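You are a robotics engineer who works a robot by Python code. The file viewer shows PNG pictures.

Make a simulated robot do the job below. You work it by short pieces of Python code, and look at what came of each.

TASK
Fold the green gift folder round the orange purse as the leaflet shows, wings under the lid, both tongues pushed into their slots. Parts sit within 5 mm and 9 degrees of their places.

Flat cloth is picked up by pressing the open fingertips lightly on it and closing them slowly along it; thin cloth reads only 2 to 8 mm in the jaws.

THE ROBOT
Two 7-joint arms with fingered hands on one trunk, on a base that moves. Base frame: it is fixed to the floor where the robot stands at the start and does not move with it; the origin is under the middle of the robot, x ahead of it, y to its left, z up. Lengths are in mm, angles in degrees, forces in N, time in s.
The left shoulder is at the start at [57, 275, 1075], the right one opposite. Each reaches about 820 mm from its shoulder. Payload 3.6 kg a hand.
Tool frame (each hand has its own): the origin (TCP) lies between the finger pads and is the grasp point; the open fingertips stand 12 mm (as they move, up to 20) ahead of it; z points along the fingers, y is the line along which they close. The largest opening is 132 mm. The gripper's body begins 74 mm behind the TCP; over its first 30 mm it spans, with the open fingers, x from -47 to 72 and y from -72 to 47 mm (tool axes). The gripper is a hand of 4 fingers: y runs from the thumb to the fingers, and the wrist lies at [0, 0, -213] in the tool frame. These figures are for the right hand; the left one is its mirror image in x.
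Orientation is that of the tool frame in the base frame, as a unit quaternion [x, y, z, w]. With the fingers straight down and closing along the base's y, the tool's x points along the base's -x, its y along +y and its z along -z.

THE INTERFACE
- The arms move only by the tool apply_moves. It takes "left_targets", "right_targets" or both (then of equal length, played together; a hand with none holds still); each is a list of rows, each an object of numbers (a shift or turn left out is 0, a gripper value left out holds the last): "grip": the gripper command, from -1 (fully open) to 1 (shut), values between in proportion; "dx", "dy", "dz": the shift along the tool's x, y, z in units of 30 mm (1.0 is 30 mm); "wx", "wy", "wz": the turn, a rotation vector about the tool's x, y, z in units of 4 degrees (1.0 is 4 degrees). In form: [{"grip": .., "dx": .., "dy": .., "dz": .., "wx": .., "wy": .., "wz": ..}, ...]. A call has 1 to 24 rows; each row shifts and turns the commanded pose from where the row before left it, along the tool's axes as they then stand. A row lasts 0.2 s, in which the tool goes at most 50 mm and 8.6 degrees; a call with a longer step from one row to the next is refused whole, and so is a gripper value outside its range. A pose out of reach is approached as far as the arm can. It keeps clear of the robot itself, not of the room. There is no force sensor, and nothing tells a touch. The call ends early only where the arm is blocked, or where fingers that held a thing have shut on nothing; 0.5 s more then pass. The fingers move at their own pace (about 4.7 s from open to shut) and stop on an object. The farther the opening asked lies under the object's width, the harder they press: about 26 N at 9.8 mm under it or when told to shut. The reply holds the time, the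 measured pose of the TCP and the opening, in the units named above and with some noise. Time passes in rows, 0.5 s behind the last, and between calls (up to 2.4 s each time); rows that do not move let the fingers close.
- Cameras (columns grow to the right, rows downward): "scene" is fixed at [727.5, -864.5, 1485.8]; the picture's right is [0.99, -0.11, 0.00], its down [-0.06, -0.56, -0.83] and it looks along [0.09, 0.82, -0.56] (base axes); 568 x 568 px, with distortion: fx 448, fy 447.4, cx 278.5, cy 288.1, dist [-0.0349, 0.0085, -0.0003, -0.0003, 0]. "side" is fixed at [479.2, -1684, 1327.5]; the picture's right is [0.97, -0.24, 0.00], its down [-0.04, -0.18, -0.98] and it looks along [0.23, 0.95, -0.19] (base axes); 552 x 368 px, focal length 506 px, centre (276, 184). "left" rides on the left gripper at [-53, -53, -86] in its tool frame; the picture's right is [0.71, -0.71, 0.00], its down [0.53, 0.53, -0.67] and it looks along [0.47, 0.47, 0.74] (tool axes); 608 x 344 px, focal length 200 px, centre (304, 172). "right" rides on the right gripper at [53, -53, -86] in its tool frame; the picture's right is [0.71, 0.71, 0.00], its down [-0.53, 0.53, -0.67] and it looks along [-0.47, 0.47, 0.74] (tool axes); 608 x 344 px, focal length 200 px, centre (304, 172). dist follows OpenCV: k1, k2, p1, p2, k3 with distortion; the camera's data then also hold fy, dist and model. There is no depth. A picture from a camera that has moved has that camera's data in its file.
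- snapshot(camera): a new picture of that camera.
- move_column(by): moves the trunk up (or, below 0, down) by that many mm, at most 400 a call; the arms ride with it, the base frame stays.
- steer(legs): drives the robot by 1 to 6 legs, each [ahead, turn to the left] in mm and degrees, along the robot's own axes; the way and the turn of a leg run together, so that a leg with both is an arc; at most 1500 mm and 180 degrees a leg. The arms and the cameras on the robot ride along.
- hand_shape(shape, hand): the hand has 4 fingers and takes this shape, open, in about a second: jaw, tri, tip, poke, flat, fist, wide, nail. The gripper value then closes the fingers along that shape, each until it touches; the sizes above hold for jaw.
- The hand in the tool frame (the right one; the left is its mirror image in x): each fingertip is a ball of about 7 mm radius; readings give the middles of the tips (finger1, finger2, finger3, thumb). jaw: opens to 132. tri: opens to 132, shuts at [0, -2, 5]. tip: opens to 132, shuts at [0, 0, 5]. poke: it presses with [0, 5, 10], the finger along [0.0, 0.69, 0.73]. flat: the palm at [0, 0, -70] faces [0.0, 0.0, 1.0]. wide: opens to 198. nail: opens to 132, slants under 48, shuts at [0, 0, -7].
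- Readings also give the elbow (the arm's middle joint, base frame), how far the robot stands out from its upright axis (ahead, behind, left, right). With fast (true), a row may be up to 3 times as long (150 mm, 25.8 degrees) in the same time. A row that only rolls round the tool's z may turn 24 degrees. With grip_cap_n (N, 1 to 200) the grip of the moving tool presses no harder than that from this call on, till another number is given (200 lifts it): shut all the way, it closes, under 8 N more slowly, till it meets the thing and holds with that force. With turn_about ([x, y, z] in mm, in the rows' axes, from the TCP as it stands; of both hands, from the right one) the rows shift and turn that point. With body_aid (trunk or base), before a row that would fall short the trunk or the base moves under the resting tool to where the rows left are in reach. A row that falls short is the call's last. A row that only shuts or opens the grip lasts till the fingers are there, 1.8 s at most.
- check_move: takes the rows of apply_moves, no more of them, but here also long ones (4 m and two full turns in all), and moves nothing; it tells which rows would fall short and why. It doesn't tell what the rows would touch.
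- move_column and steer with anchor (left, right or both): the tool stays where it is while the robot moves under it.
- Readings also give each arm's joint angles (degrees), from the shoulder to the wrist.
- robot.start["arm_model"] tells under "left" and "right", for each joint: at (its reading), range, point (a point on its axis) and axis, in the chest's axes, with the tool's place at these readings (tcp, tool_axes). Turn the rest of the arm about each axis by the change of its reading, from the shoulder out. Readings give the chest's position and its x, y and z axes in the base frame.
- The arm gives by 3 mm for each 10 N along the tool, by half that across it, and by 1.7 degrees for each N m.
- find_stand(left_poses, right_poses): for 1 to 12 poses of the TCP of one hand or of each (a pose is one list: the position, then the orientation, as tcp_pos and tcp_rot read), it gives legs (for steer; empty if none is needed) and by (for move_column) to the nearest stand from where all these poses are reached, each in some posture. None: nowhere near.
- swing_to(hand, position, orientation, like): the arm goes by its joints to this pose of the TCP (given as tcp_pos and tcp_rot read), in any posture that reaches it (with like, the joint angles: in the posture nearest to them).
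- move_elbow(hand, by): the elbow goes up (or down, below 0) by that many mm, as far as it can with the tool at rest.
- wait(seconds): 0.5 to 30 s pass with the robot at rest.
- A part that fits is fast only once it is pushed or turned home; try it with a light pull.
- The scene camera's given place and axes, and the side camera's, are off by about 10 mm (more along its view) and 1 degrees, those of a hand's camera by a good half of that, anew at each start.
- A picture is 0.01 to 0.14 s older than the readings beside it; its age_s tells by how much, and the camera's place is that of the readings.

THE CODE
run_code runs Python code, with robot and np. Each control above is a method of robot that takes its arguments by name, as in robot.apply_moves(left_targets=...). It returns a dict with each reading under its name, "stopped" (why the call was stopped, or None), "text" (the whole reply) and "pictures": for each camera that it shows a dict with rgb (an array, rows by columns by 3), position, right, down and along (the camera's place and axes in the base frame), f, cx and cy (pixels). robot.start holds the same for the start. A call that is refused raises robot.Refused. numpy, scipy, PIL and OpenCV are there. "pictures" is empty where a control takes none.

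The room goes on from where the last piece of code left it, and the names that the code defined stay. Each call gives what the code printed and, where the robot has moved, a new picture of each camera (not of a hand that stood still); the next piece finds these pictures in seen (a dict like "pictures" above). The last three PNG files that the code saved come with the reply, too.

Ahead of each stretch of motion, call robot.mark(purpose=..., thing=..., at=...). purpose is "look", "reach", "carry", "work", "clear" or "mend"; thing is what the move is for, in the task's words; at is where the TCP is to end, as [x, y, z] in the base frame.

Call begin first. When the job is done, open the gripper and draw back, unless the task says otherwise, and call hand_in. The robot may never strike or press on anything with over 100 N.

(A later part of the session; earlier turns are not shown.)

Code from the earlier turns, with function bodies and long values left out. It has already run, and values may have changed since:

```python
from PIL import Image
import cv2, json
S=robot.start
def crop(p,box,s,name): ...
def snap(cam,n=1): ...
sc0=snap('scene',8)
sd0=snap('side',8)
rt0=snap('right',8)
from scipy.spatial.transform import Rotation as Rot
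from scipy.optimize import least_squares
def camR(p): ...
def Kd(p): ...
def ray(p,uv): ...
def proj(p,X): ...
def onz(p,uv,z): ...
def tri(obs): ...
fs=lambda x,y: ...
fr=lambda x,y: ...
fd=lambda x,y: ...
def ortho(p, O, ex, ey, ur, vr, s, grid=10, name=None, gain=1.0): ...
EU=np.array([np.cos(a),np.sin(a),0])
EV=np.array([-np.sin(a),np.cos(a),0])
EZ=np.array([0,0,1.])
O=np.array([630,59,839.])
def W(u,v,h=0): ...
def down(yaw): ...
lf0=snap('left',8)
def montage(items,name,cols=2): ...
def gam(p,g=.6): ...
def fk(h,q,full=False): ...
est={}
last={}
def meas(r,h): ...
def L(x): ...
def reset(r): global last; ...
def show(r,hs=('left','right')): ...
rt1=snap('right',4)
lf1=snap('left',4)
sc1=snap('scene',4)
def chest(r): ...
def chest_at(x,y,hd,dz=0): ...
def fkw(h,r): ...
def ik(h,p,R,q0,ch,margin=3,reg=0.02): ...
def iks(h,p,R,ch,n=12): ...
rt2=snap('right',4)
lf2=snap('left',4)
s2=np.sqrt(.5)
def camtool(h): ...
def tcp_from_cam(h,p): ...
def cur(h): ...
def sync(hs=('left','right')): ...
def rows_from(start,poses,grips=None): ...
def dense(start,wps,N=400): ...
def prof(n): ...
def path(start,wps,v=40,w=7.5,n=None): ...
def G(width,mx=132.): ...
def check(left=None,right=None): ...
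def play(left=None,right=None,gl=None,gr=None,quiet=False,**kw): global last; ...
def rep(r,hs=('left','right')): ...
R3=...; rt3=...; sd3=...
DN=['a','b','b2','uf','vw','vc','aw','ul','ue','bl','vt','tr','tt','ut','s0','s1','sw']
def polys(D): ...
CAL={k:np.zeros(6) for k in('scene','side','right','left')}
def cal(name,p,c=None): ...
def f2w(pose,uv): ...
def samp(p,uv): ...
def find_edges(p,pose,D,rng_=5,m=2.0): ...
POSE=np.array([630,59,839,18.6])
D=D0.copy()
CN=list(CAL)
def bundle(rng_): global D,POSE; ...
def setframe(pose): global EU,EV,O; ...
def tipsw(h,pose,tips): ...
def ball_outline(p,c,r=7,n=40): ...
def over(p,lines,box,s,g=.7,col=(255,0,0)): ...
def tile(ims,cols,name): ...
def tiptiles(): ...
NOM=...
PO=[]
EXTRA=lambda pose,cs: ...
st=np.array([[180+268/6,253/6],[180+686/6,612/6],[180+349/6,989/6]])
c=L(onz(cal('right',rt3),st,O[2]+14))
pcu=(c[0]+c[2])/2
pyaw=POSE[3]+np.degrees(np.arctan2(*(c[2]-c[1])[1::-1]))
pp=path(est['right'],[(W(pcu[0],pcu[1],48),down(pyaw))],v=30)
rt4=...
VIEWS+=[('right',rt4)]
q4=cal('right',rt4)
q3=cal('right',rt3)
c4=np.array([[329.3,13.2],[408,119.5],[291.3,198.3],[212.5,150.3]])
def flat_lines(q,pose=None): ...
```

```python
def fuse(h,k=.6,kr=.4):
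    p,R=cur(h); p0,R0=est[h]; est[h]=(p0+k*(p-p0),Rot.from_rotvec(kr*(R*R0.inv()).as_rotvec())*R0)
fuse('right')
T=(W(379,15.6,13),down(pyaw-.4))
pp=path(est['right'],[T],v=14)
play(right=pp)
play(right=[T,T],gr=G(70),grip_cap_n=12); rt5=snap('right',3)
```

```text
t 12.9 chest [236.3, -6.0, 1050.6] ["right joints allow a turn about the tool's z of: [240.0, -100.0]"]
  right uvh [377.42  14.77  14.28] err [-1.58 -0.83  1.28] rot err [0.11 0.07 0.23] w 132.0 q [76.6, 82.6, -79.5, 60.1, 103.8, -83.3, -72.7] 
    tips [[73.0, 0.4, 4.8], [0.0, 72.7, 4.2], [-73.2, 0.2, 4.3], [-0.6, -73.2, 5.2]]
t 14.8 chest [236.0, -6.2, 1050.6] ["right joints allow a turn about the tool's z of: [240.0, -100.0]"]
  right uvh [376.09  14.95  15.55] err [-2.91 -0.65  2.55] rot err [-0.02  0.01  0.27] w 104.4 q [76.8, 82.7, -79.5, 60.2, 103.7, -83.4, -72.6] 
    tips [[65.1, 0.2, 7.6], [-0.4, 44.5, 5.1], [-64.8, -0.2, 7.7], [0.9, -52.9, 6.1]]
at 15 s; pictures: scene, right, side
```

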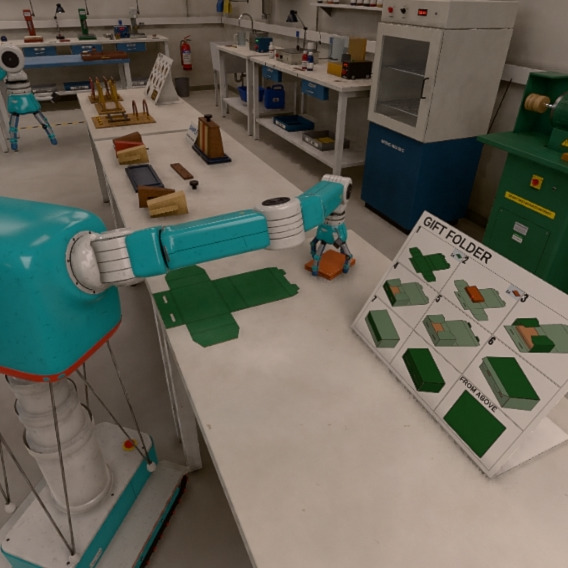

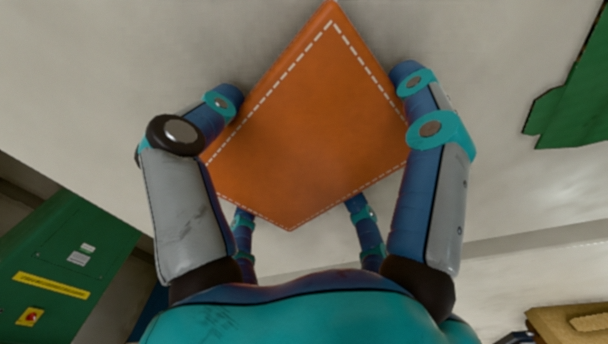

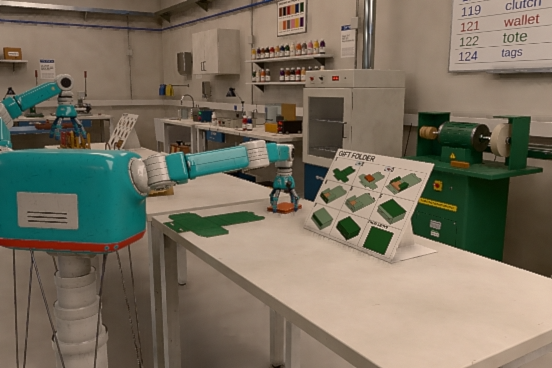

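```python
robot.mark(purpose='carry',thing='orange purse',at=W(0,0,17).tolist())
pp=path(est['right'],[(W(378,15.6,45),down(pyaw-.4)),(W(290,5,105),down(pyaw))],v=22)
play(right=pp); rt6=snap('right',4)
```

```text
t 17.3 chest [236.4, -6.2, 1050.6] ["right joints allow a turn about the tool's z of: [230.0, -110.0]"]
  right uvh [289.46   5.82 105.06] err [-0.54  0.82  0.06] rot err [ 0.07  0.02 -0.22] w 104.0 q [85.6, 98.4, -77.1, 88.4, 105.6, -91.7, -56.8] 
    tips [[65.1, 0.2, 7.6], [-0.4, 44.5, 5.1], [-64.2, 0.6, 7.0], [0.9, -52.9, 6.1]]
at 17 s; pictures: scene, right, side
```

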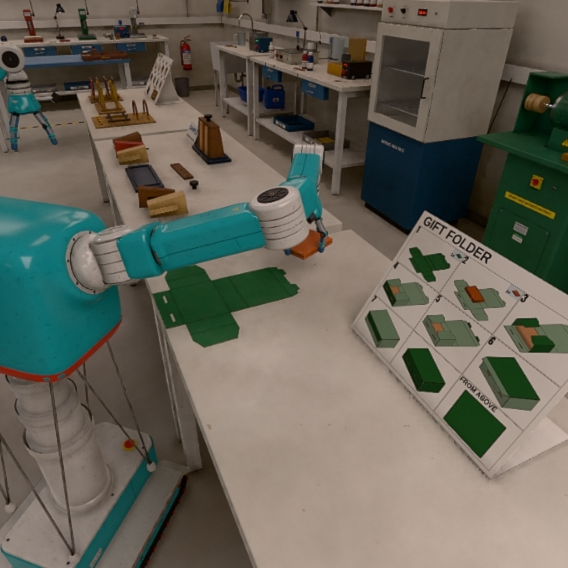

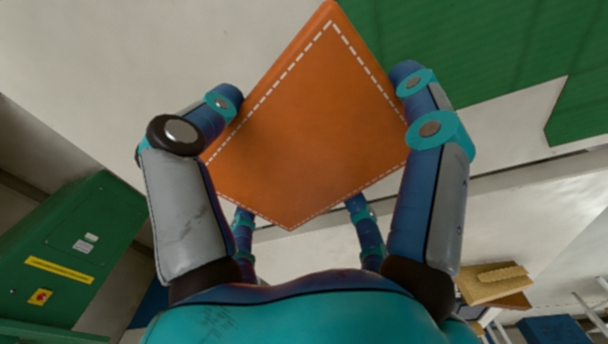

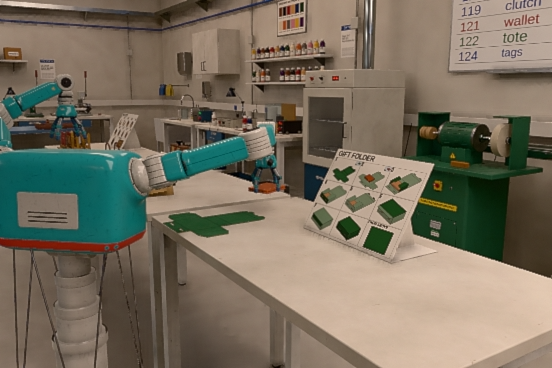

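```python
def V(u,v,h): return u*EU+v*EV+h*EZ
def orient(h,z,camdir):
    z=np.array(z,float); z/=np.linalg.norm(z); c=np.array(camdir,float); c-=z*(c@z); c/=np.linalg.norm(c)
    ct=np.array([s2 if h=='right' else -s2,-s2,0]); zt=np.array([0,0,1.])
    return Rot.from_matrix(np.array([c,np.cross(z,c),z]).T@np.array([ct,np.cross(zt,ct),zt]))
sn=lambda d:np.sin(np.radians(d)); cs_=lambda d:np.cos(np.radians(d))
def stand(u,v,hd=0,dz=0):
    p=W(u,v); return chest_at(p[0],p[1],POSE[3]+hd,dz)
def wingpose(h,t1,t2,d=20,u=-112,yaw=0):
    s=1 if h=='left' else -1; f=t1+t2
    p=W(u,s*(76+43*cs_(t1)+d*cs_(f)),43*sn(t1)+d*sn(f)); n=V(0,-s*sn(f),cs_(f)); return p,orient(h,EU,-n)
for ub,dz in((-600,0),(-680,0),(-760,0),(-680,100)):
    ch=stand(ub,0,0,dz); print(ub,dz)
    q=np.array([10,20,-10,100,60,-20,0.])
    for t1,t2 in((0,0),(25,25),(50,50),(75,75),(102,102)):
        q,e=ik('right',*wingpose('right',t1,t2),q,ch); Pj=fk('right',q,True)[2]; print('  ',t1,q.round(0),round(e,1),'elbow',Pj[3].round(0),'wrist',Pj[5].round(0))
# crease positions
for nm,q in(('rt1',cal('right',rt1)),('rt0',cal('right',rt0)),('sc',cal('scene',sc0))):
    from scipy.signal import find_peaks
    from scipy.ndimage import gaussian_filter1d as gf
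    y=ortho(q,O,EU,EV,(-70,235),(-45,-5),4,grid=0)[...,1].mean(0); y=gf(y,3)-gf(y,25); pk=find_peaks(-y,prominence=2.2)[0]; print(nm,'u',-70+(pk+.5)/4)
    y=ortho(q,O,EU,EV,(-30,30),(-160,160),4,grid=0)[...,1].mean(1); y=gf(y,3)-gf(y,25); pk=find_peaks(-y,prominence=4)[0]; print(nm,'v',160-(pk+.5)/4)
ortho(cal('right',rt0),O,EU,EV,(-125,-35),(-200,200),3.5,name='a.png',gain=1.2,grid=5);
```

```text
-600 0
   0 [ -9. -20. -19. 121. -33. -23. -37.] 0.0 elbow [   5. -167. -289.] wrist [ 273. -140. -183.]
   25 [ -0.  -9. -27. 125. -45. -39. -68.] 0.0 elbow [  45. -223. -305.] wrist [ 270. -128. -150.]
   50 [  11.    0.  -37.  124.  -51.  -55. -105.] 0.0 elbow [ 100. -263. -301.] wrist [ 268. -101. -131.]
   75 [  21.    6.  -46.  120.  -53.  -67. -143.] 0.0 elbow [ 153. -288. -284.] wrist [ 269.  -70. -132.]
   102 [  50.   22.  -72.  116.  -41.  -96. -169.] 0.0 elbow [ 278. -337. -180.] wrist [ 270.  -49. -149.]
-680 0
   0 [  8. -20.  -8. 108. -32. -23. -35.] 0.0 elbow [  85. -170. -284.] wrist [ 352. -140. -177.]
   25 [ 15.  -7. -19. 111. -42. -39. -64.] 0.0 elbow [ 122. -230. -291.] wrist [ 350. -128. -144.]
   50 [ 24.   3. -31. 111. -45. -54. -98.] 0.0 elbow [ 173. -275. -274.] wrist [ 348. -101. -125.]
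   75 [  34.   11.  -43.  107.  -45.  -66. -135.] 0.0 elbow [ 221. -302. -243.] wrist [ 348.  -70. -126.]
   102 [  49.   20.  -62.  103.  -39.  -80. -169.] 0.0 elbow [ 281. -328. -179.] wrist [ 350.  -49. -143.]
-760 0
   0 [ 24. -20.   4.  91. -31. -19. -35.] 0.0 elbow [ 157. -167. -258.] wrist [ 432. -140. -171.]
   25 [ 28.  -8. -11.  94. -41. -33. -61.] 0.0 elbow [ 185. -222. -261.] wrist [ 429. -128. -137.]
   50 [ 35.   3. -25.  94. -43. -47. -94.] 0.0 elbow [ 224. -265. -241.] wrist [ 428. -101. -118.]
   75 [  44.   10.  -39.   90.  -42.  -58. -129.] 0.0 elbow [ 261. -290. -207.] wrist [ 428.  -70. -119.]
   102 [  53.   16.  -55.   86.  -38.  -66. -167.] 0.0 elbow [ 293. -303. -167.] wrist [ 429.  -49. -137.]
-680 100
   0 [  5. -20.  -4.  91. -74.  -6.   9.] 0.3 elbow [  73. -173. -287.] wrist [ 360. -140. -276.]
   25 [  9.  -6. -20.  97. -65. -26. -36.] 0.0 elbow [  96. -239. -300.] wrist [ 357. -128. -243.]
   50 [ 16.   1. -31.  97. -63. -40. -80.] 0.0 elbow [ 131. -270. -292.] wrist [ 356. -101. -224.]
   75 [  23.    5.  -41.   94.  -62.  -51. -122.] 0.0 elbow [ 167. -283. -277.] wrist [ 356.  -70. -225.]
   102 [  30.    9.  -51.   88.  -61.  -59. -166.] 0.0 elbow [ 200. -291. -259.] wrist [ 357.  -49. -243.]
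rt1 u [-56.12  56.12 101.12 215.62]
rt1 v [  76.38  -75.62 -118.88]
rt0 u [-55.12  57.12 101.88 215.62 231.38]
rt0 v [ 118.88   75.38  -76.62 -120.12]
sc u [-56.12  55.62 100.12 214.12]
sc v [  76.88  -74.12 -117.12]
at 17 s; pictures: a.png
```

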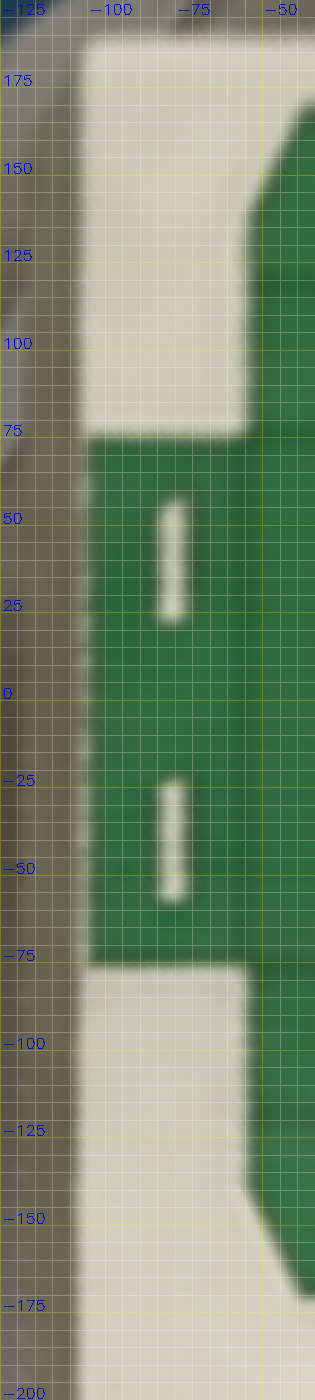

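```python
VIEWS+=[('right',rt6)]
pp=path(est['right'],[(W(90,5,95),down(-40))],v=25,w=7.5)
if check(right=pp):
    play(right=pp); rt7=snap('right',4)
    r=robot.steer(legs=[[-100,-26]],anchor='right'); last.update(r); rep(r,['right']); print(r['stopped'],r['robot x, y, heading']); sync(); rt8=snap('right',4)
```

```text
every row is in reach
right fingertips at the last pose, as now bent (base frame): [[665.0, 133.0, 936.0], [744.0, 126.0, 938.0], [764.0, 51.0, 936.0], [681.0, 51.0, 937.0]]
t 20.8 chest [236.3, -6.2, 1050.6] ["right joints allow a turn about the tool's z of: [110.0, -230.0]"]
  right uvh [88.75  5.62 95.23] err [-1.25  0.62  0.23] rot err [-0.15 -0.08  0.17] w 104.1 q [85.6, 112.3, -70.1, 135.3, 111.3, -86.0, 59.1] 
    tips [[65.1, 0.2, 7.6], [-0.4, 44.5, 5.1], [-64.2, 0.6, 7.0], [0.9, -52.9, 6.1]]
t 25.6 chest [172.1, -69.2, 1052.3] 
  right uvh [93.15  9.35 95.13] err [3.15 4.35 0.13] rot err [-0.37  0.05  0.41] w 103.7 q [96.8, 54.8, -76.4, 82.4, 101.8, -93.1, 38.7] 
    tips [[63.7, -0.5, 6.6], [-0.4, 44.5, 5.1], [-65.4, -0.3, 6.9], [0.9, -52.9, 6.1]]
None [159.6, -84.1, 41.0]
at 26 s; pictures: scene, right, left, side
```

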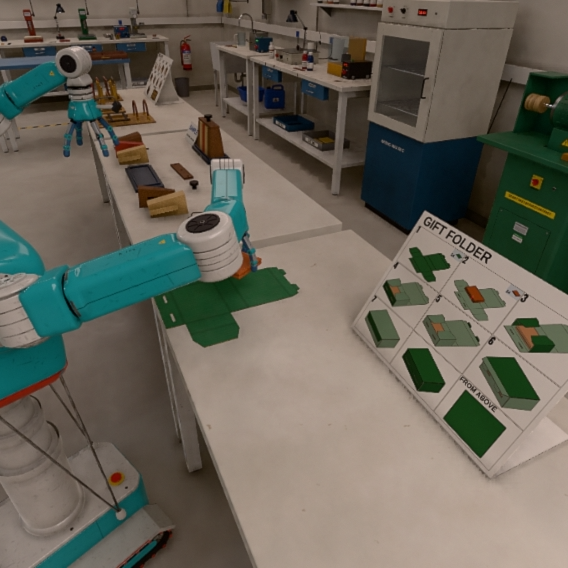

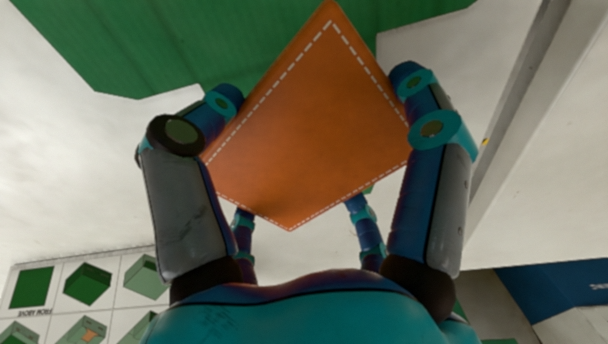

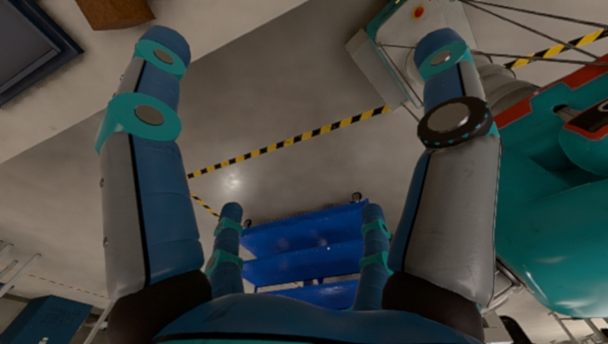

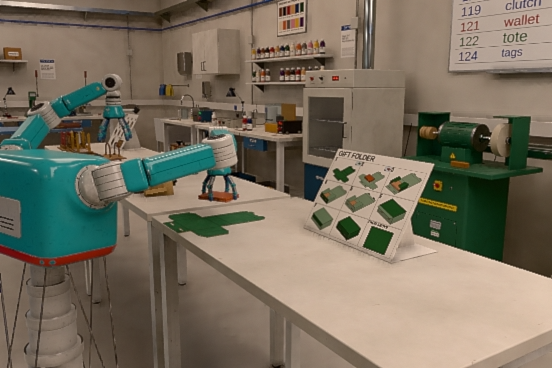

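```python
VIEWS+=[('right',rt7),('right',rt8)]
for rg in(4,1.5): obs=bundle(rg)
setframe(POSE); print(CAL); print(dict(zip(DN,D.round(1).tolist())))
def stitch_pts(q,c,R,hl=57.4,hw=39.8,rng_=4):
    # bright dashes along the four stitch lines
    out=[]; H_,W_=q['rgb'].shape[:2]
    for k,(A,B) in enumerate((((-1,-1),(1,-1)),((1,-1),(1,1)),((1,1),(-1,1)),((-1,1),(-1,-1)))):
        A=np.array(A,float);B=np.array(B,float)
        for t in np.linspace(.08,.92,60):
            l=A+t*(B-A); X=c+R.apply([l[0]*hl,l[1]*hw,0]); l2=l+.01*(B-A); a_,b_=proj(q,[X,c+R.apply([l2[0]*hl,l2[1]*hw,0])])
            if not(5<a_[0]<W_-5 and 5<a_[1]<H_-5): continue
            tg=(b_-a_)/np.linalg.norm(b_-a_); nr=np.array([-tg[1],tg[0]]); ss=np.arange(-rng_,rng_,.1); col=samp(q,a_+ss[:,None]*nr)
            cA=samp(q,a_+(ss[:,None]-2.2)*nr); cB=samp(q,a_+(ss[:,None]+2.2)*nr)
            y=col[:,2]-np.maximum(cA[:,2],cB[:,2]); y[(cA[:,0]<1.4*cA[:,2])|(cB[:,0]<1.4*cB[:,2])]=0; j=np.argmax(y)
            if y[j]>14: out.append((*l,*(a_+ss[j]*nr),*nr))
    return np.array(out)
def fit_purse(q,c,R,free=(0,1,2,3,4,5),size=(57.4,39.8),fs=False,rs=(8,3)):
    size=np.array(size)
    for rg in rs:
        o=stitch_pts(q,c,R,*size,rng_=rg)
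        def un(x):
            y=np.zeros(6); y[list(free)]=x[:len(free)]; return c+y[:3],Rot.from_rotvec(y[3:]/57.3)*R,(size+x[len(free):] if fs else size)
        def f(x):
            c_,R_,sz=un(x); return ((proj(q,c_+R_.apply(np.c_[o[:,:2]*sz,0*o[:,0]]))-o[:,2:4])*o[:,4:6]).sum(1)
        s=least_squares(f,np.zeros(len(free)+2*fs),loss='soft_l1',f_scale=.4); c,R,size=un(s.x)
    return c,R,size,len(o),np.std(s.fun)
for p in(rt3,rt4):
    for hh in(15,17,19):
        c,R,sz,n,e=fit_purse(cal('right',p),W(379,16,hh),down(pyaw),free=(0,1,5),fs=True); print(hh,L(c),sz,n,e)
for p in(rt5,rt8):
    T=tcp_from_cam('right',p); c,R,sz,n,e=fit_purse(cal('right',p),T[0]+T[1].apply([-1,-3,-1]),T[1]); 
    PIN=(T[1].inv().apply(c-T[0]),T[1].inv()*R); print(PIN[0],np.degrees(PIN[1].as_rotvec()),n,e,L(c))
```

```text
[(105, 0.14), (58, 0.56), (134, 0.13), (131, 0.11), (63, 0.13), (80, 0.31), (54, 0.35), (34, 0.17), (59, 0.1), (51, 0.1)] [632.68  59.71 847.92  18.31] [0.32 0.34 0.66 0.06]
[(105, 0.14), (57, 0.15), (134, 0.13), (131, 0.11), (63, 0.13), (80, 0.31), (54, 0.35), (34, 0.17), (58, 0.08), (52, 0.08)] [632.67  59.71 847.95  18.31] [0.32 0.34 0.65 0.06]
{'scene': array([ -5.37, -14.93,   8.58,  -0.08,   0.37,  -0.41]), 'side': array([ 4.37,  2.93, -4.98,  0.06,  0.42, -0.05]), 'right': array([-0.91,  0.66, -3.55, -0.12, -0.06,  1.05]), 'left': array([ 0.75,  2.09,  7.73, -0.34, -0.05, -0.66])}
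{'a': 54.5, 'b': 76.0, 'b2': 76.0, 'uf': -98.9, 'vw': 170.7, 'vc': 138.7, 'aw': 38.5, 'ul': 214.5, 'ue': 239.1, 'bl': 68.1, 'vt': 39.8, 'tr': 16.3, 'tt': 12.1, 'ut': 250.8, 's0': -79.1, 's1': -72.2, 'sw': 16.8}
15 [23723.83 10246.6     15.  ] [25545.88    39.6 ] 134 0.08700141431628951
17 [21308.68  9187.4     17.  ] [22909.34    38.91] 135 0.09919908058465218
19 [4540.24 1837.41   19.  ] [4601.46   39.1 ] 135 0.08454177164451875
15 [379.34  16.49  15.  ] [57.66 40.2 ] 165 0.10131454407718436
17 [378.91  15.32  17.  ] [56.73 39.55] 165 0.09707975838660667
19 [378.48  14.15  19.  ] [55.8  38.89] 166 0.1043545946610773
[-2.02 -2.43  1.12] [-1.61  1.07  0.61] 122 0.18901341585523643 [379.26  14.45  13.9 ]
[-2.15 -2.32  2.13] [-3.4   0.45  0.64] 125 0.2162047292937251 [92.65  6.79 92.49]
at 26 s; pictures: none, as the robot has not moved
```

```python
Rp=down(POSE[3]-90+0.6); off=Rp.apply([-1,-3.3,0])
Tp=W(0,0,0)-off; Tp[2]=864.8
pp=path(est['right'],[(Tp+V(8,0,40),Rp),(Tp+V(0,0,8),Rp)],v=22)
pp+=path(pp[-1],[(Tp,Rp)],v=4)
if check(right=pp):
    play(right=pp); rt9=snap('right',4)
    q=cal('right',rt9); ortho(q,O+.7*EZ,EU,EV,(-130,170),(-190,130),3,name='a.png',gain=1.4)
    T=cur('right'); c,R,sz,n,e=fit_purse(q,T[0]+T[1].apply([-1,-3,0]),T[1],size=(56.7,39.5)); print(L(c),np.degrees((down(POSE[3]-90).inv()*R).as_rotvec()),n,e)
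```

```text
every row is in reach
right fingertips at the last pose, as now bent (base frame): [[614.0, 122.0, 858.0], [677.0, 76.0, 860.0], [656.0, 0.0, 858.0], [584.0, 44.0, 859.0]]
t 28.1 chest [172.0, -69.2, 1052.0] ["right joints allow a turn about the tool's z of: [80.0, -260.0]"]
  right uvh [ 3.56  1.12 17.88] err [0.27 0.08 1.03] rot err [-0.09 -0.05  0.31] w 103.6 q [91.4, 59.8, -80.7, 108.1, 97.1, -81.9, 88.3] 
    tips [[65.1, -0.7, 7.1], [-0.7, 44.7, 6.5], [-65.4, -0.3, 6.9], [0.9, -52.9, 6.1]]
[ 0.89 -0.35 17.52] [-1.02  1.13 -0.29] 167 0.3919857248363752
at 28 s; pictures: scene, right, side, a.png
```

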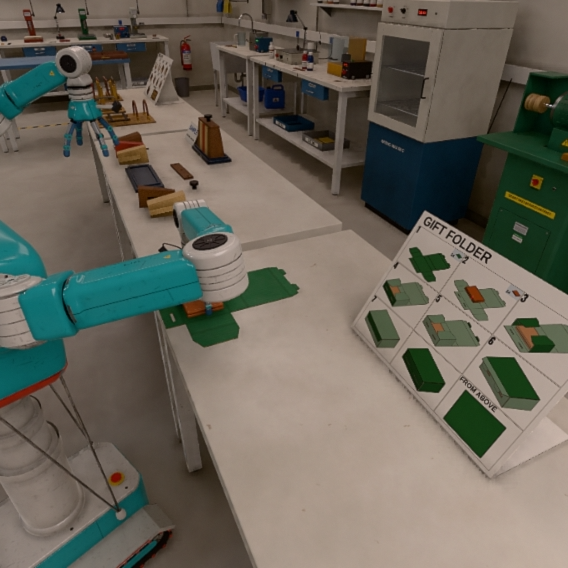

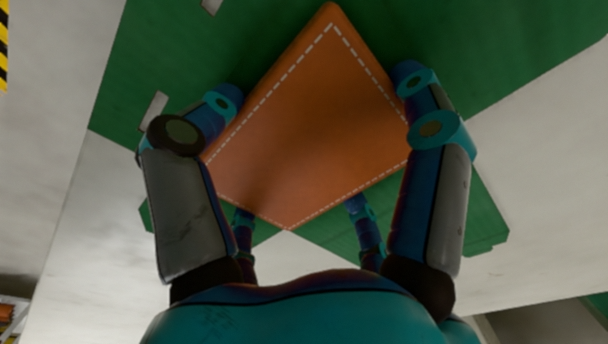

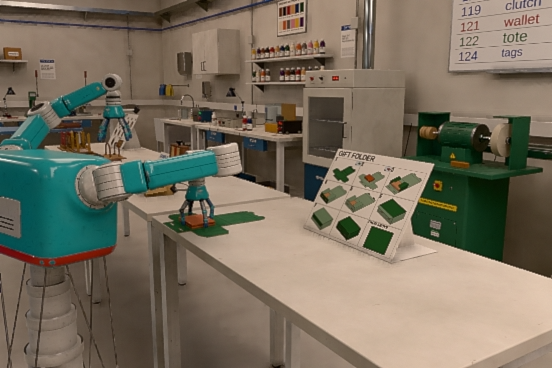

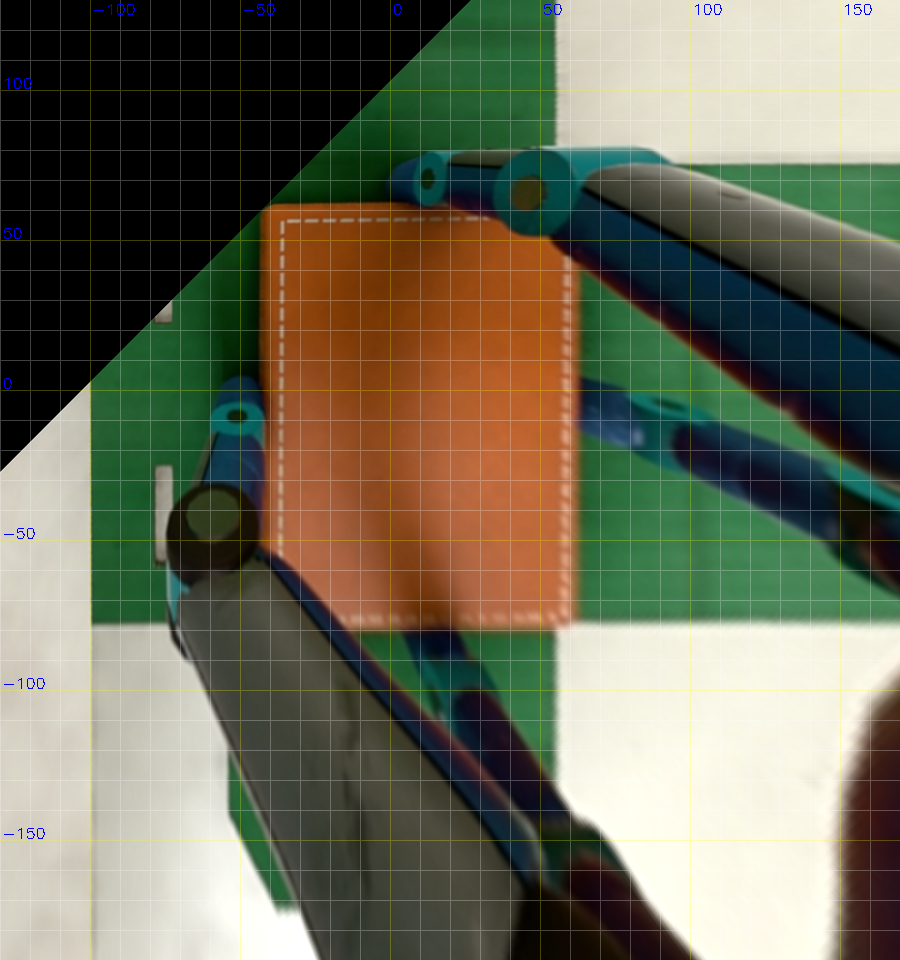

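```python
VIEWS+=[('right',rt9)]
for rg in(3,1.5): obs=bundle(rg)
setframe(POSE); print(CAL); print(dict(zip(DN,D.round(1).tolist())))
POSE0=POSE.copy()
def fit_flat(views,pose,edges=None,rs=(6,2)):
    pose=np.array(pose,float); E=polys(D)
    for rg in rs:
        ob=[find_edges(q,pose,D,rg) for q in views]
        if edges is not None: ob=[o[np.isin(o[:,0],edges)] if len(o) else o for o in ob]
        def f(x):
            ps=pose+[x[0],x[1],0,x[2]]; R_=[]
            for q,o in zip(views,ob):
                if len(o): i=o[:,0].astype(int); R_.append(((proj(q,f2w(ps,E[i,0]+o[:,1:2]*(E[i,1]-E[i,0])))-o[:,2:4])*o[:,4:6]).sum(1))
            return np.concatenate(R_)
        s=least_squares(f,np.zeros(3),loss='soft_l1',f_scale=.5); pose=pose+[s.x[0],s.x[1],0,s.x[2]]
    print('folder at',L(pose[:3]),'yaw',round(pose[3]-POSE0[3],2),[len(o) for o in ob],np.std(s.fun).round(2)); return pose
robot.mark(purpose='work',thing='green gift folder',at=(Tp+V(-72,0,-2)).tolist())
pp=[(Tp+V(0,0,-2),Rp)]; pp+=path(pp[-1],[(Tp+V(-16,0,-2),Rp)],v=6)
play(right=pp); p=snap('right',3); s_=snap('scene',3)
fp=fit_flat([cal('scene',s_)],np.r_[W(-10,0,0),POSE0[3]],rs=(7,2)); fp=fit_flat([cal('right',p)],fp)
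```

```text
[(105, 0.16), (57, 0.16), (134, 0.21), (131, 0.18), (63, 0.08), (80, 0.31), (54, 0.36), (34, 0.17), (58, 0.07), (51, 0.07), (103, 0.15)] [632.56  59.5  848.18  18.33] [0.28 0.3  0.66 0.06]
[(105, 0.16), (57, 0.16), (134, 0.21), (129, 0.17), (62, 0.07), (80, 0.32), (54, 0.35), (34, 0.17), (58, 0.07), (50, 0.07), (101, 0.15)] [632.56  59.51 848.17  18.33] [0.28 0.3  0.66 0.06]
{'scene': array([ -5.02, -15.85,   7.95,  -0.13,   0.35,  -0.44]), 'side': array([ 4.42,  2.67, -5.5 ,  0.05,  0.42, -0.07]), 'right': array([-0.61,  0.39, -3.64, -0.15, -0.1 ,  1.03]), 'left': array([ 0.64,  2.09,  7.79, -0.32, -0.01, -0.6 ])}
{'a': 54.5, 'b': 76.0, 'b2': 75.9, 'uf': -99.5, 'vw': 170.6, 'vc': 138.7, 'aw': 38.4, 'ul': 214.8, 'ue': 239.1, 'bl': 68.0, 'vt': 39.8, 'tr': 16.3, 'tt': 12.1, 'ut': 250.8, 's0': -78.2, 's1': -72.5, 'sw': 17.1}
t 29.6 chest [172.0, -69.1, 1052.0] ["right joints allow a turn about the tool's z of: [80.0, -260.0]"]
  right uvh [-13.06   2.57  17.83] err [-0.51  1.38  3.2 ] rot err [ 0.01 -0.22  0.42] w 103.6 q [91.5, 59.9, -80.5, 111.5, 96.6, -81.7, 91.6] 
    tips [[65.1, -0.7, 7.1], [-0.7, 44.7, 6.5], [-65.4, -0.3, 6.9], [0.9, -52.9, 6.1]]
folder at [-10.67   0.02   0.  ] yaw -0.06 [63] 0.18
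folder at [-10.8   -0.57   0.  ] yaw 0.17 [86] 0.79
at 30 s; pictures: scene, right, side
```

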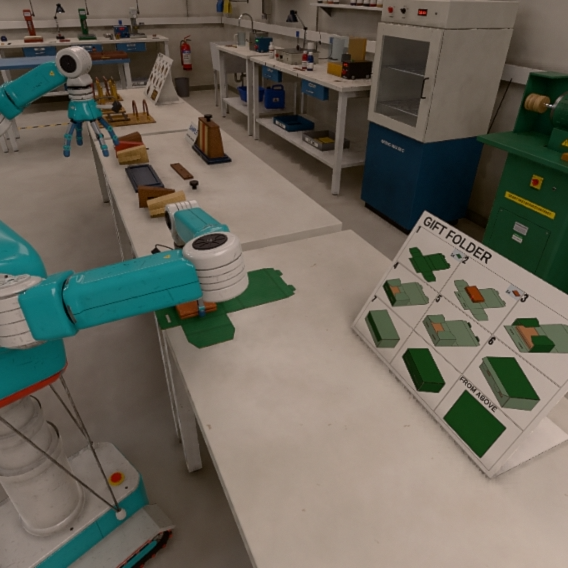

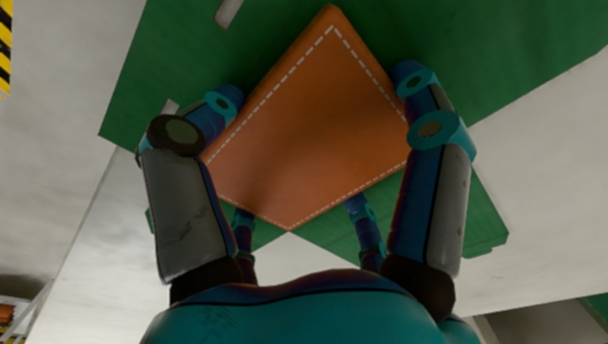

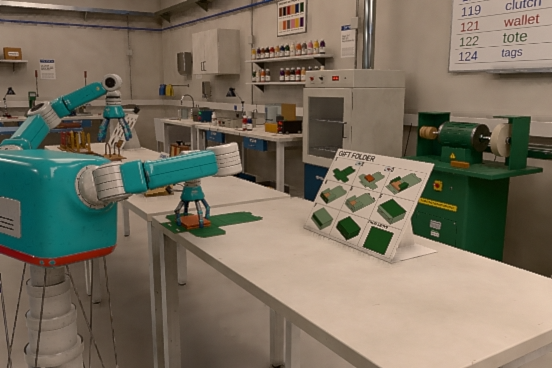

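```python
robot.mark(purpose='mend',thing='orange purse',at=(Tp+V(-11,-1,0)).tolist())
pp=[(Tp+V(-16,0,2.8),Rp),(Tp+V(-13.5,-.7,3.2),Rp),(Tp+V(-11,-1.3,2.8),Rp),(Tp+V(-11,-1.3,0.7),Rp)]
play(right=pp+[pp[-1]],gr=[None]*4+[-1]); p=snap('right',3); s_=snap('scene',3)
fp=fit_flat([cal('scene',s_)],fp); fp=fit_flat([cal('right',p)],fp)
c,R,sz,n,e=fit_purse(cal('right',p),W(-11,0,18),Rp,size=(56.7,39.5)); print('purse',L(c),np.degrees((down(POSE[3]-90).inv()*R).as_rotvec()),n,e)
```

```text
t 31.9 chest [172.0, -69.1, 1052.0] ["right joints allow a turn about the tool's z of: [80.0, -260.0]"]
  right uvh [-8.35 -0.62 18.77] err [-0.81 -0.5   1.44] rot err [-0.16  0.   -0.09] w 131.8 q [91.3, 60.3, -80.3, 110.6, 97.0, -82.0, 90.7] 
    tips [[72.0, 0.1, 5.9], [-0.1, 72.9, 5.2], [-71.7, 0.1, 6.7], [0.4, -73.2, 4.7]]
folder at [-11.04  -0.04   0.  ] yaw -0.09 [62] 0.17
folder at [-10.82  -0.46   0.  ] yaw -0.19 [89] 0.8
purse [-11.56   0.14  19.03] [-0.08 -0.1   0.24] 171 0.13116237889185087
at 32 s; pictures: scene, right, side
```

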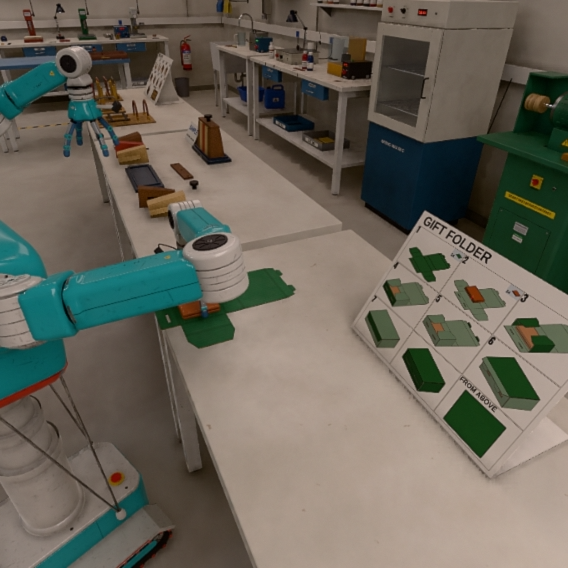

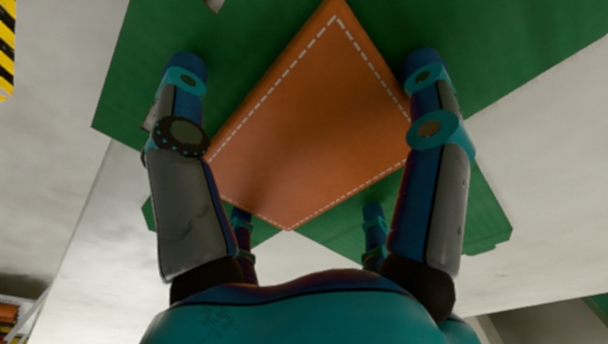

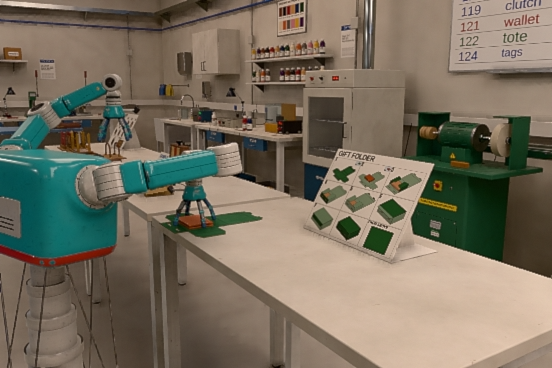

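```python
fuse('right',.7)
p0=L(est['right'][0]); robot.mark(purpose='work',thing='green gift folder',at=W(p0[0]-61,p0[1],15).tolist())
pp=path(est['right'],[(W(p0[0],p0[1],14.3),Rp)],v=3); pp+=path(pp[-1],[(W(p0[0]-61,p0[1],14.3),Rp)],v=10)
play(right=pp); p=snap('right',3); s_=snap('scene',3)
fp=fit_flat([cal('scene',s_)],np.r_[W(-70,0,0),POSE0[3]],rs=(7,2)); fp=fit_flat([cal('right',p)],fp)
c,R,sz,n,e=fit_purse(cal('right',p),fp[:3]+[0,0,19],Rp,size=(56.7,39.5)); print('purse',L(c),np.degrees((down(POSE[3]-90).inv()*R).as_rotvec()),n,e); rt10=p
```

```text
t 34.8 chest [172.0, -69.2, 1052.0] ["right joints allow a turn about the tool's z of: [70.0, -270.0]"]
  right uvh [-68.27   0.39  14.99] err [0.84 0.85 0.69] rot err [-0.07 -0.21 -0.19] w 131.9 q [91.5, 59.8, -79.7, 122.2, 95.5, -81.4, 103.1] 
    tips [[73.0, 0.3, 4.8], [-0.1, 72.9, 5.2], [-72.4, -0.4, 5.2], [0.1, -73.2, 6.9]]
folder at [-65.41  -0.17   0.  ] yaw -0.43 [41] 0.12
folder at [-65.64   0.05   0.  ] yaw -0.52 [99] 0.67
purse [-66.01   0.09  18.59] [-0.03  0.02  0.57] 154 0.1344993844396357
at 35 s; pictures: scene, right, side
```

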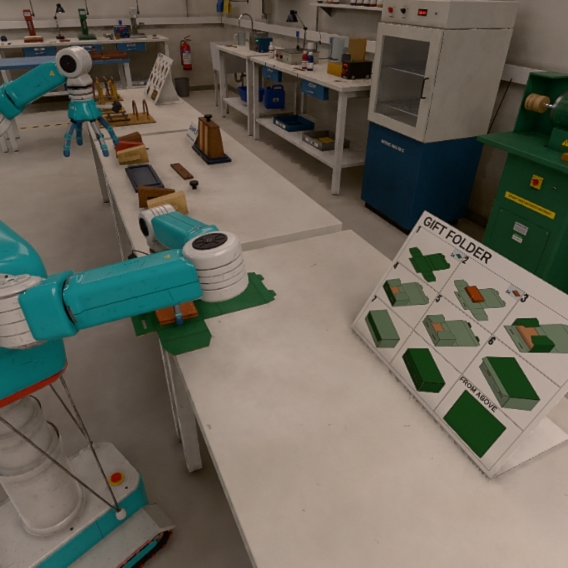

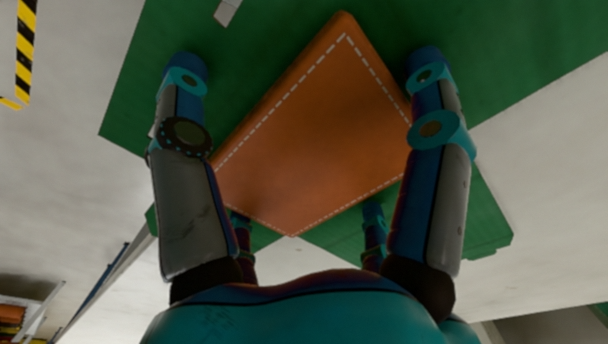

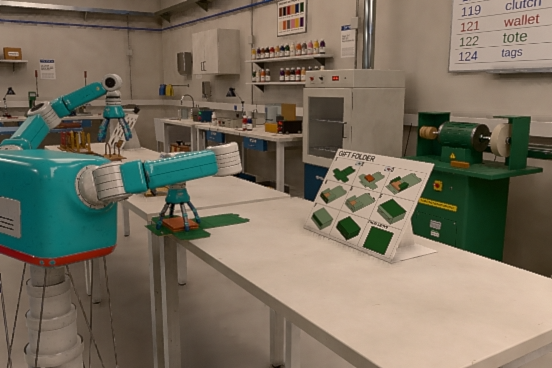

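```python
p0=L(est['right'][0]); robot.mark(purpose='work',thing='green gift folder',at=W(p0[0]-10.5,p0[1],15).tolist())
pp=path(est['right'],[(W(p0[0]-10.5,p0[1],13.9),Rp)],v=5); play(right=pp,quiet=True)
robot.mark(purpose='clear',thing='green gift folder',at=W(p0[0]-11,p0[1],75).tolist())
pp=path(est['right'],[(W(p0[0]-10,p0[1],75),Rp)],v=20); play(right=pp)
rt11=snap('right',4); s_=snap('scene',3)
fp=fit_flat([cal('scene',s_)],np.r_[W(-75,0,0),POSE0[3]-.4],rs=(5,2)); fp=fit_flat([cal('right',rt11)],fp)
c,R,sz,n,e=fit_purse(cal('right',rt11),fp[:3]+[0,0,19],Rp,size=(56.7,39.5)); print('purse',L(c),np.degrees((down(POSE[3]-90).inv()*R).as_rotvec()),n,e)
ortho(cal('right',rt11),O+.7*EZ,EU,EV,(-200,200),(-190,130),3,name='a.png',gain=1.4)
b=last['robot x, y, heading']; print(L([b[0],b[1],0]),b[2]-POSE[3],L(cur('left')[0]))
```

```text
t 37.3 chest [173.0, -69.0, 1054.1] ["right joints allow a turn about the tool's z of: [70.0, -280.0]"]
  right uvh [-78.43   0.15  74.6 ] err [ 0.68  0.62 -0.4 ] rot err [-0.03  0.07 -0.14] w 131.9 q [97.8, 61.6, -75.7, 122.7, 104.1, -85.7, 103.4] 
    tips [[71.9, 0.1, 6.0], [-0.1, 72.9, 5.2], [-71.5, -0.3, 4.4], [0.7, -71.9, 6.2]]
folder at [-73.08  -0.11   0.  ] yaw -0.7 [43] 0.28
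folder at [-72.58  -1.14   0.  ] yaw -0.62 [66] 0.33
purse [-72.83  -0.68  19.26] [0.41 0.23 0.69] 227 0.11596178288535558
[-494.22   12.43 -848.17] 22.673032583238804 [-152.79  438.32  281.27]
at 37 s; pictures: scene, right, side, a.png
```

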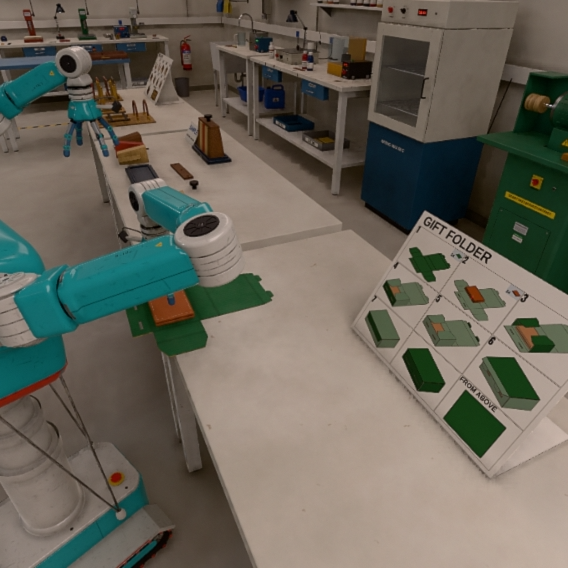

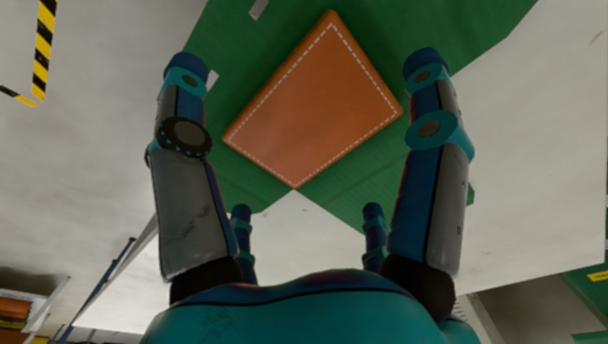

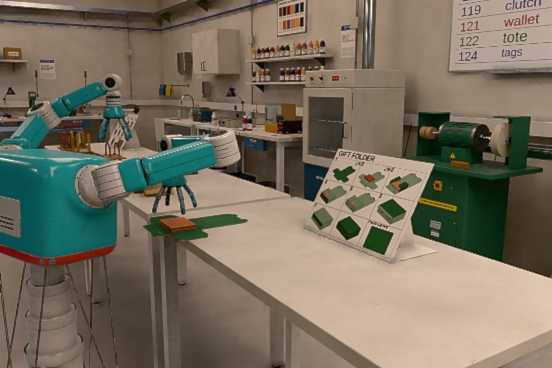

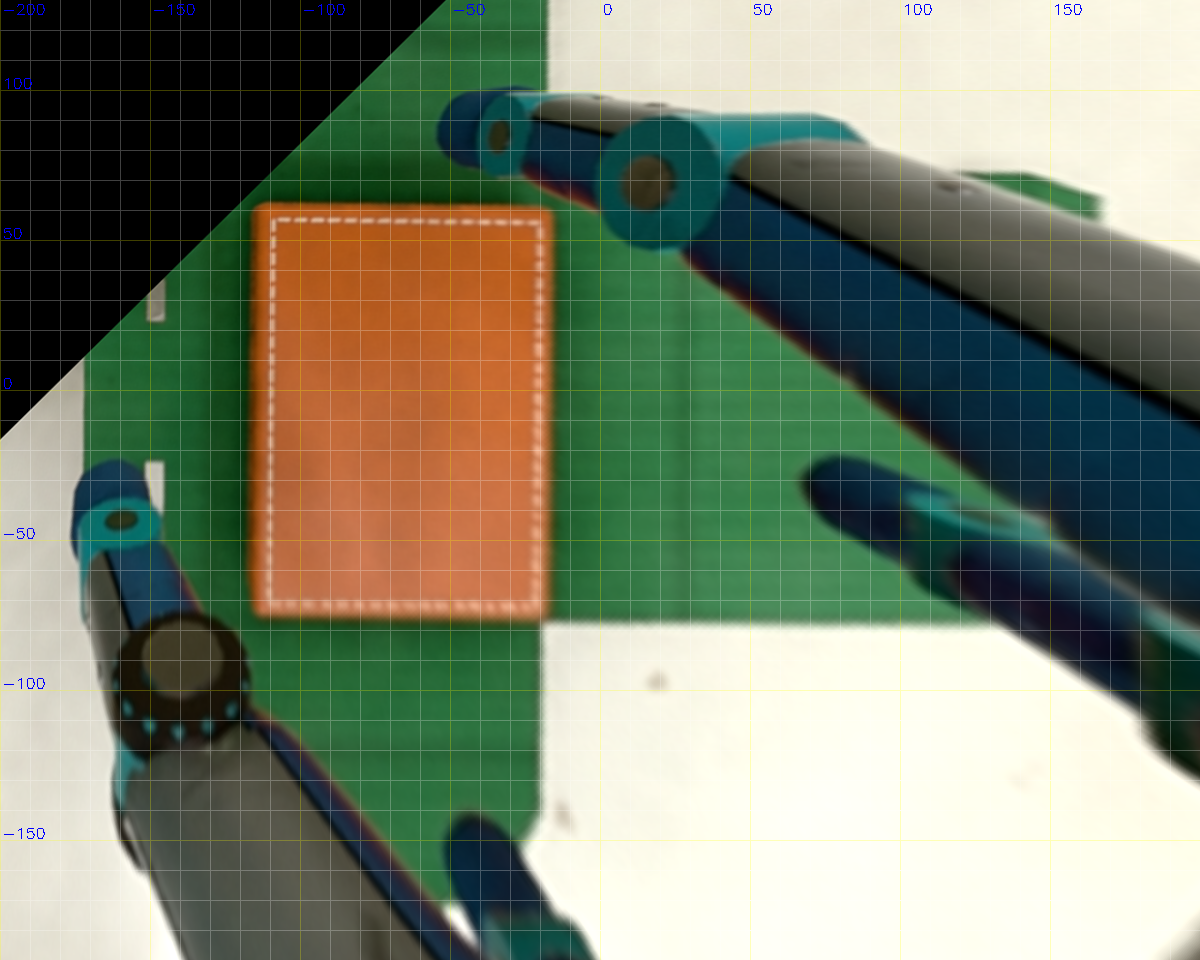

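```python
FP=fp.copy(); FP[:2]=W(-72.7,-.8)[:2]
robot.mark(purpose='reach',thing='wings',at=W(-120,-147,0).tolist())
r=robot.steer(legs=[[-150,-23],[-80,0]]); last.update(r); print(r['stopped']); sync(); rep(r)
b=last['robot x, y, heading']; print(L([b[0],b[1],0]),b[2]-POSE[3])
def FV(u,v,h):
    a=np.radians(FP[3]); return np.array([u*np.cos(a)-v*np.sin(a),u*np.sin(a)+v*np.cos(a),h])
def F(u,v,h=0): return FP[:3]+FV(u,v,h)
def FL(x):
    d=np.array(x)-FP[:3]; return np.stack([d@FV(1,0,0),d@FV(0,1,0),d@EZ],-1)
def wingpose(h,t1,t2,d=28,ins=6.5,yaw=4,dh=0):
    s=1 if h=='left' else -1; f=t1+t2; out=FV(0,s*cs_(f),sn(f))
    p=F(-54.5+ins,s*(76+43*cs_(t1)+d*cs_(f)),43*sn(t1)+d*sn(f)+dh)
    return p,orient(h,FV(1,0,0)*cs_(yaw)+out*sn(yaw),-out)
def both(wl,wr,**kw):
    n=max(len(path(est['left'],wl,**kw)),len(path(est['right'],wr,**kw))); return path(est['left'],wl,n=n,**kw),path(est['right'],wr,n=n,**kw)
pl,pr=both([wingpose('left',0,0,ins=-45)],[wingpose('right',0,0,ins=-45)]); print(len(pl)); check(pl,pr)
def follow(h,ps,q=None,ch=None,every=3):
    q=np.array(last[h+'_joint angles']) if q is None else q; ch=chest(last) if ch is None else ch
    for i,(p,R) in enumerate(ps):
        q,e=ik(h,p,R,q,ch,margin=1)
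        if i%every==0 or i==len(ps)-1 or e>1: Pj=fk(h,q,True)[2]@ch[1].T+ch[0]; print(h,i,L(p).round(0),q.round(0),round(e,1),'elbow',L(Pj[3]).round(0),'wrist',L(Pj[5]).round(0))
    return q
follow('left',pl);follow('right',pr);
```

```text
None
t 40.2 chest [-30.7, -164.6, 1052.3] 
  left uvh [-240.96  253.34  281.69] err [0. 0. 0.] rot err [0. 0. 0.] w 131.9 q [111.3, 62.0, -66.2, 80.5, -67.9, 114.6, -40.6] 
    tips [[-72.2, 0.4, 5.0], [0.2, 72.3, 4.6], [72.5, 0.2, 5.2], [-0.2, -73.4, 4.9]]
  right uvh [-341.73 -178.79   75.29] err [0. 0. 0.] rot err [0. 0. 0.] w 131.9 q [97.7, 61.7, -75.6, 122.7, 104.2, -85.8, 103.4] 
    tips [[71.9, 0.1, 6.0], [-0.1, 72.9, 5.2], [-71.5, -0.3, 4.4], [0.7, -71.9, 6.2]]
[-719.03   -4.13 -848.17] 0.07303258323880257
16
every row is in reach
left fingertips at the last pose, as now bent (base frame): [[446.0, 99.0, 901.0], [408.0, 195.0, 901.0], [409.0, 195.0, 798.0], [447.0, 99.0, 798.0]]
right fingertips at the last pose, as now bent (base frame): [[507.0, -84.0, 898.0], [530.0, -184.0, 899.0], [530.0, -183.0, 796.0], [507.0, -84.0, 796.0]]
left 0 [-240.  251.  276.] [111.  62. -67.  82. -69. 113. -40.] 0.0 elbow [-429.  434.  364.] wrist [-245.  249.  489.]
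left 3 [-227.  233.  228.] [107.  64. -68. 101. -83. 102. -36.] 0.0 elbow [-431.  447.  350.] wrist [-287.  210.  431.]
left 6 [-211.  208.  163.] [ 102.   63.  -74.  120. -109.   93.  -26.] 0.0 elbow [-419.  447.  324.] wrist [-338.  170.  329.]
left 9 [-195.  184.   98.] [  95.   55.  -87.  129. -144.   95.  -16.] 0.0 elbow [-391.  424.  277.] wrist [-374.  144.  206.]
left 12 [-179.  160.   33.] [ 112.   30. -131.  122. -163.   96.   19.] 0.0 elbow [-359.  288.  313.] wrist [-387.  135.   69.]
left 15 [-171.  147.    0.] [ 111.   14. -145.  112. -163.  102.   32.] 0.0 elbow [-356.  209.  278.] wrist [-383.  135.   -0.]
right 0 [-338. -178.   74.] [ 98.  62. -76. 123. 102. -85. 104.] 0.0 elbow [-415. -459.  302.] wrist [-345. -179.  287.]
right 3 [-309. -173.   61.] [ 96.  63. -77. 130.  84. -80. 116.] 0.0 elbow [-417. -465.  295.] wrist [-373. -180.  264.]
right 6 [-271. -165.   43.] [ 91.  59. -82. 136.  52. -82. 133.] 0.0 elbow [-406. -459.  265.] wrist [-402. -175.  210.]
right 9 [-232. -158.   26.] [ 83.  52. -89. 135.  19. -91. 146.] 0.0 elbow [-390. -440.  213.] wrist [-415. -162.  135.]
right 12 [-193. -150.    9.] [ 77.  43. -97. 122. -10. -98. 156.] 0.0 elbow [-380. -407.  159.] wrist [-402. -142.   46.]
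right 15 [-174. -147.    0.] [  74.   37. -100.  112.  -21. -101.  161.] 0.0 elbow [-378. -386.  134.] wrist [-386. -130.    0.]
at 40 s; pictures: scene, right, left, side
```

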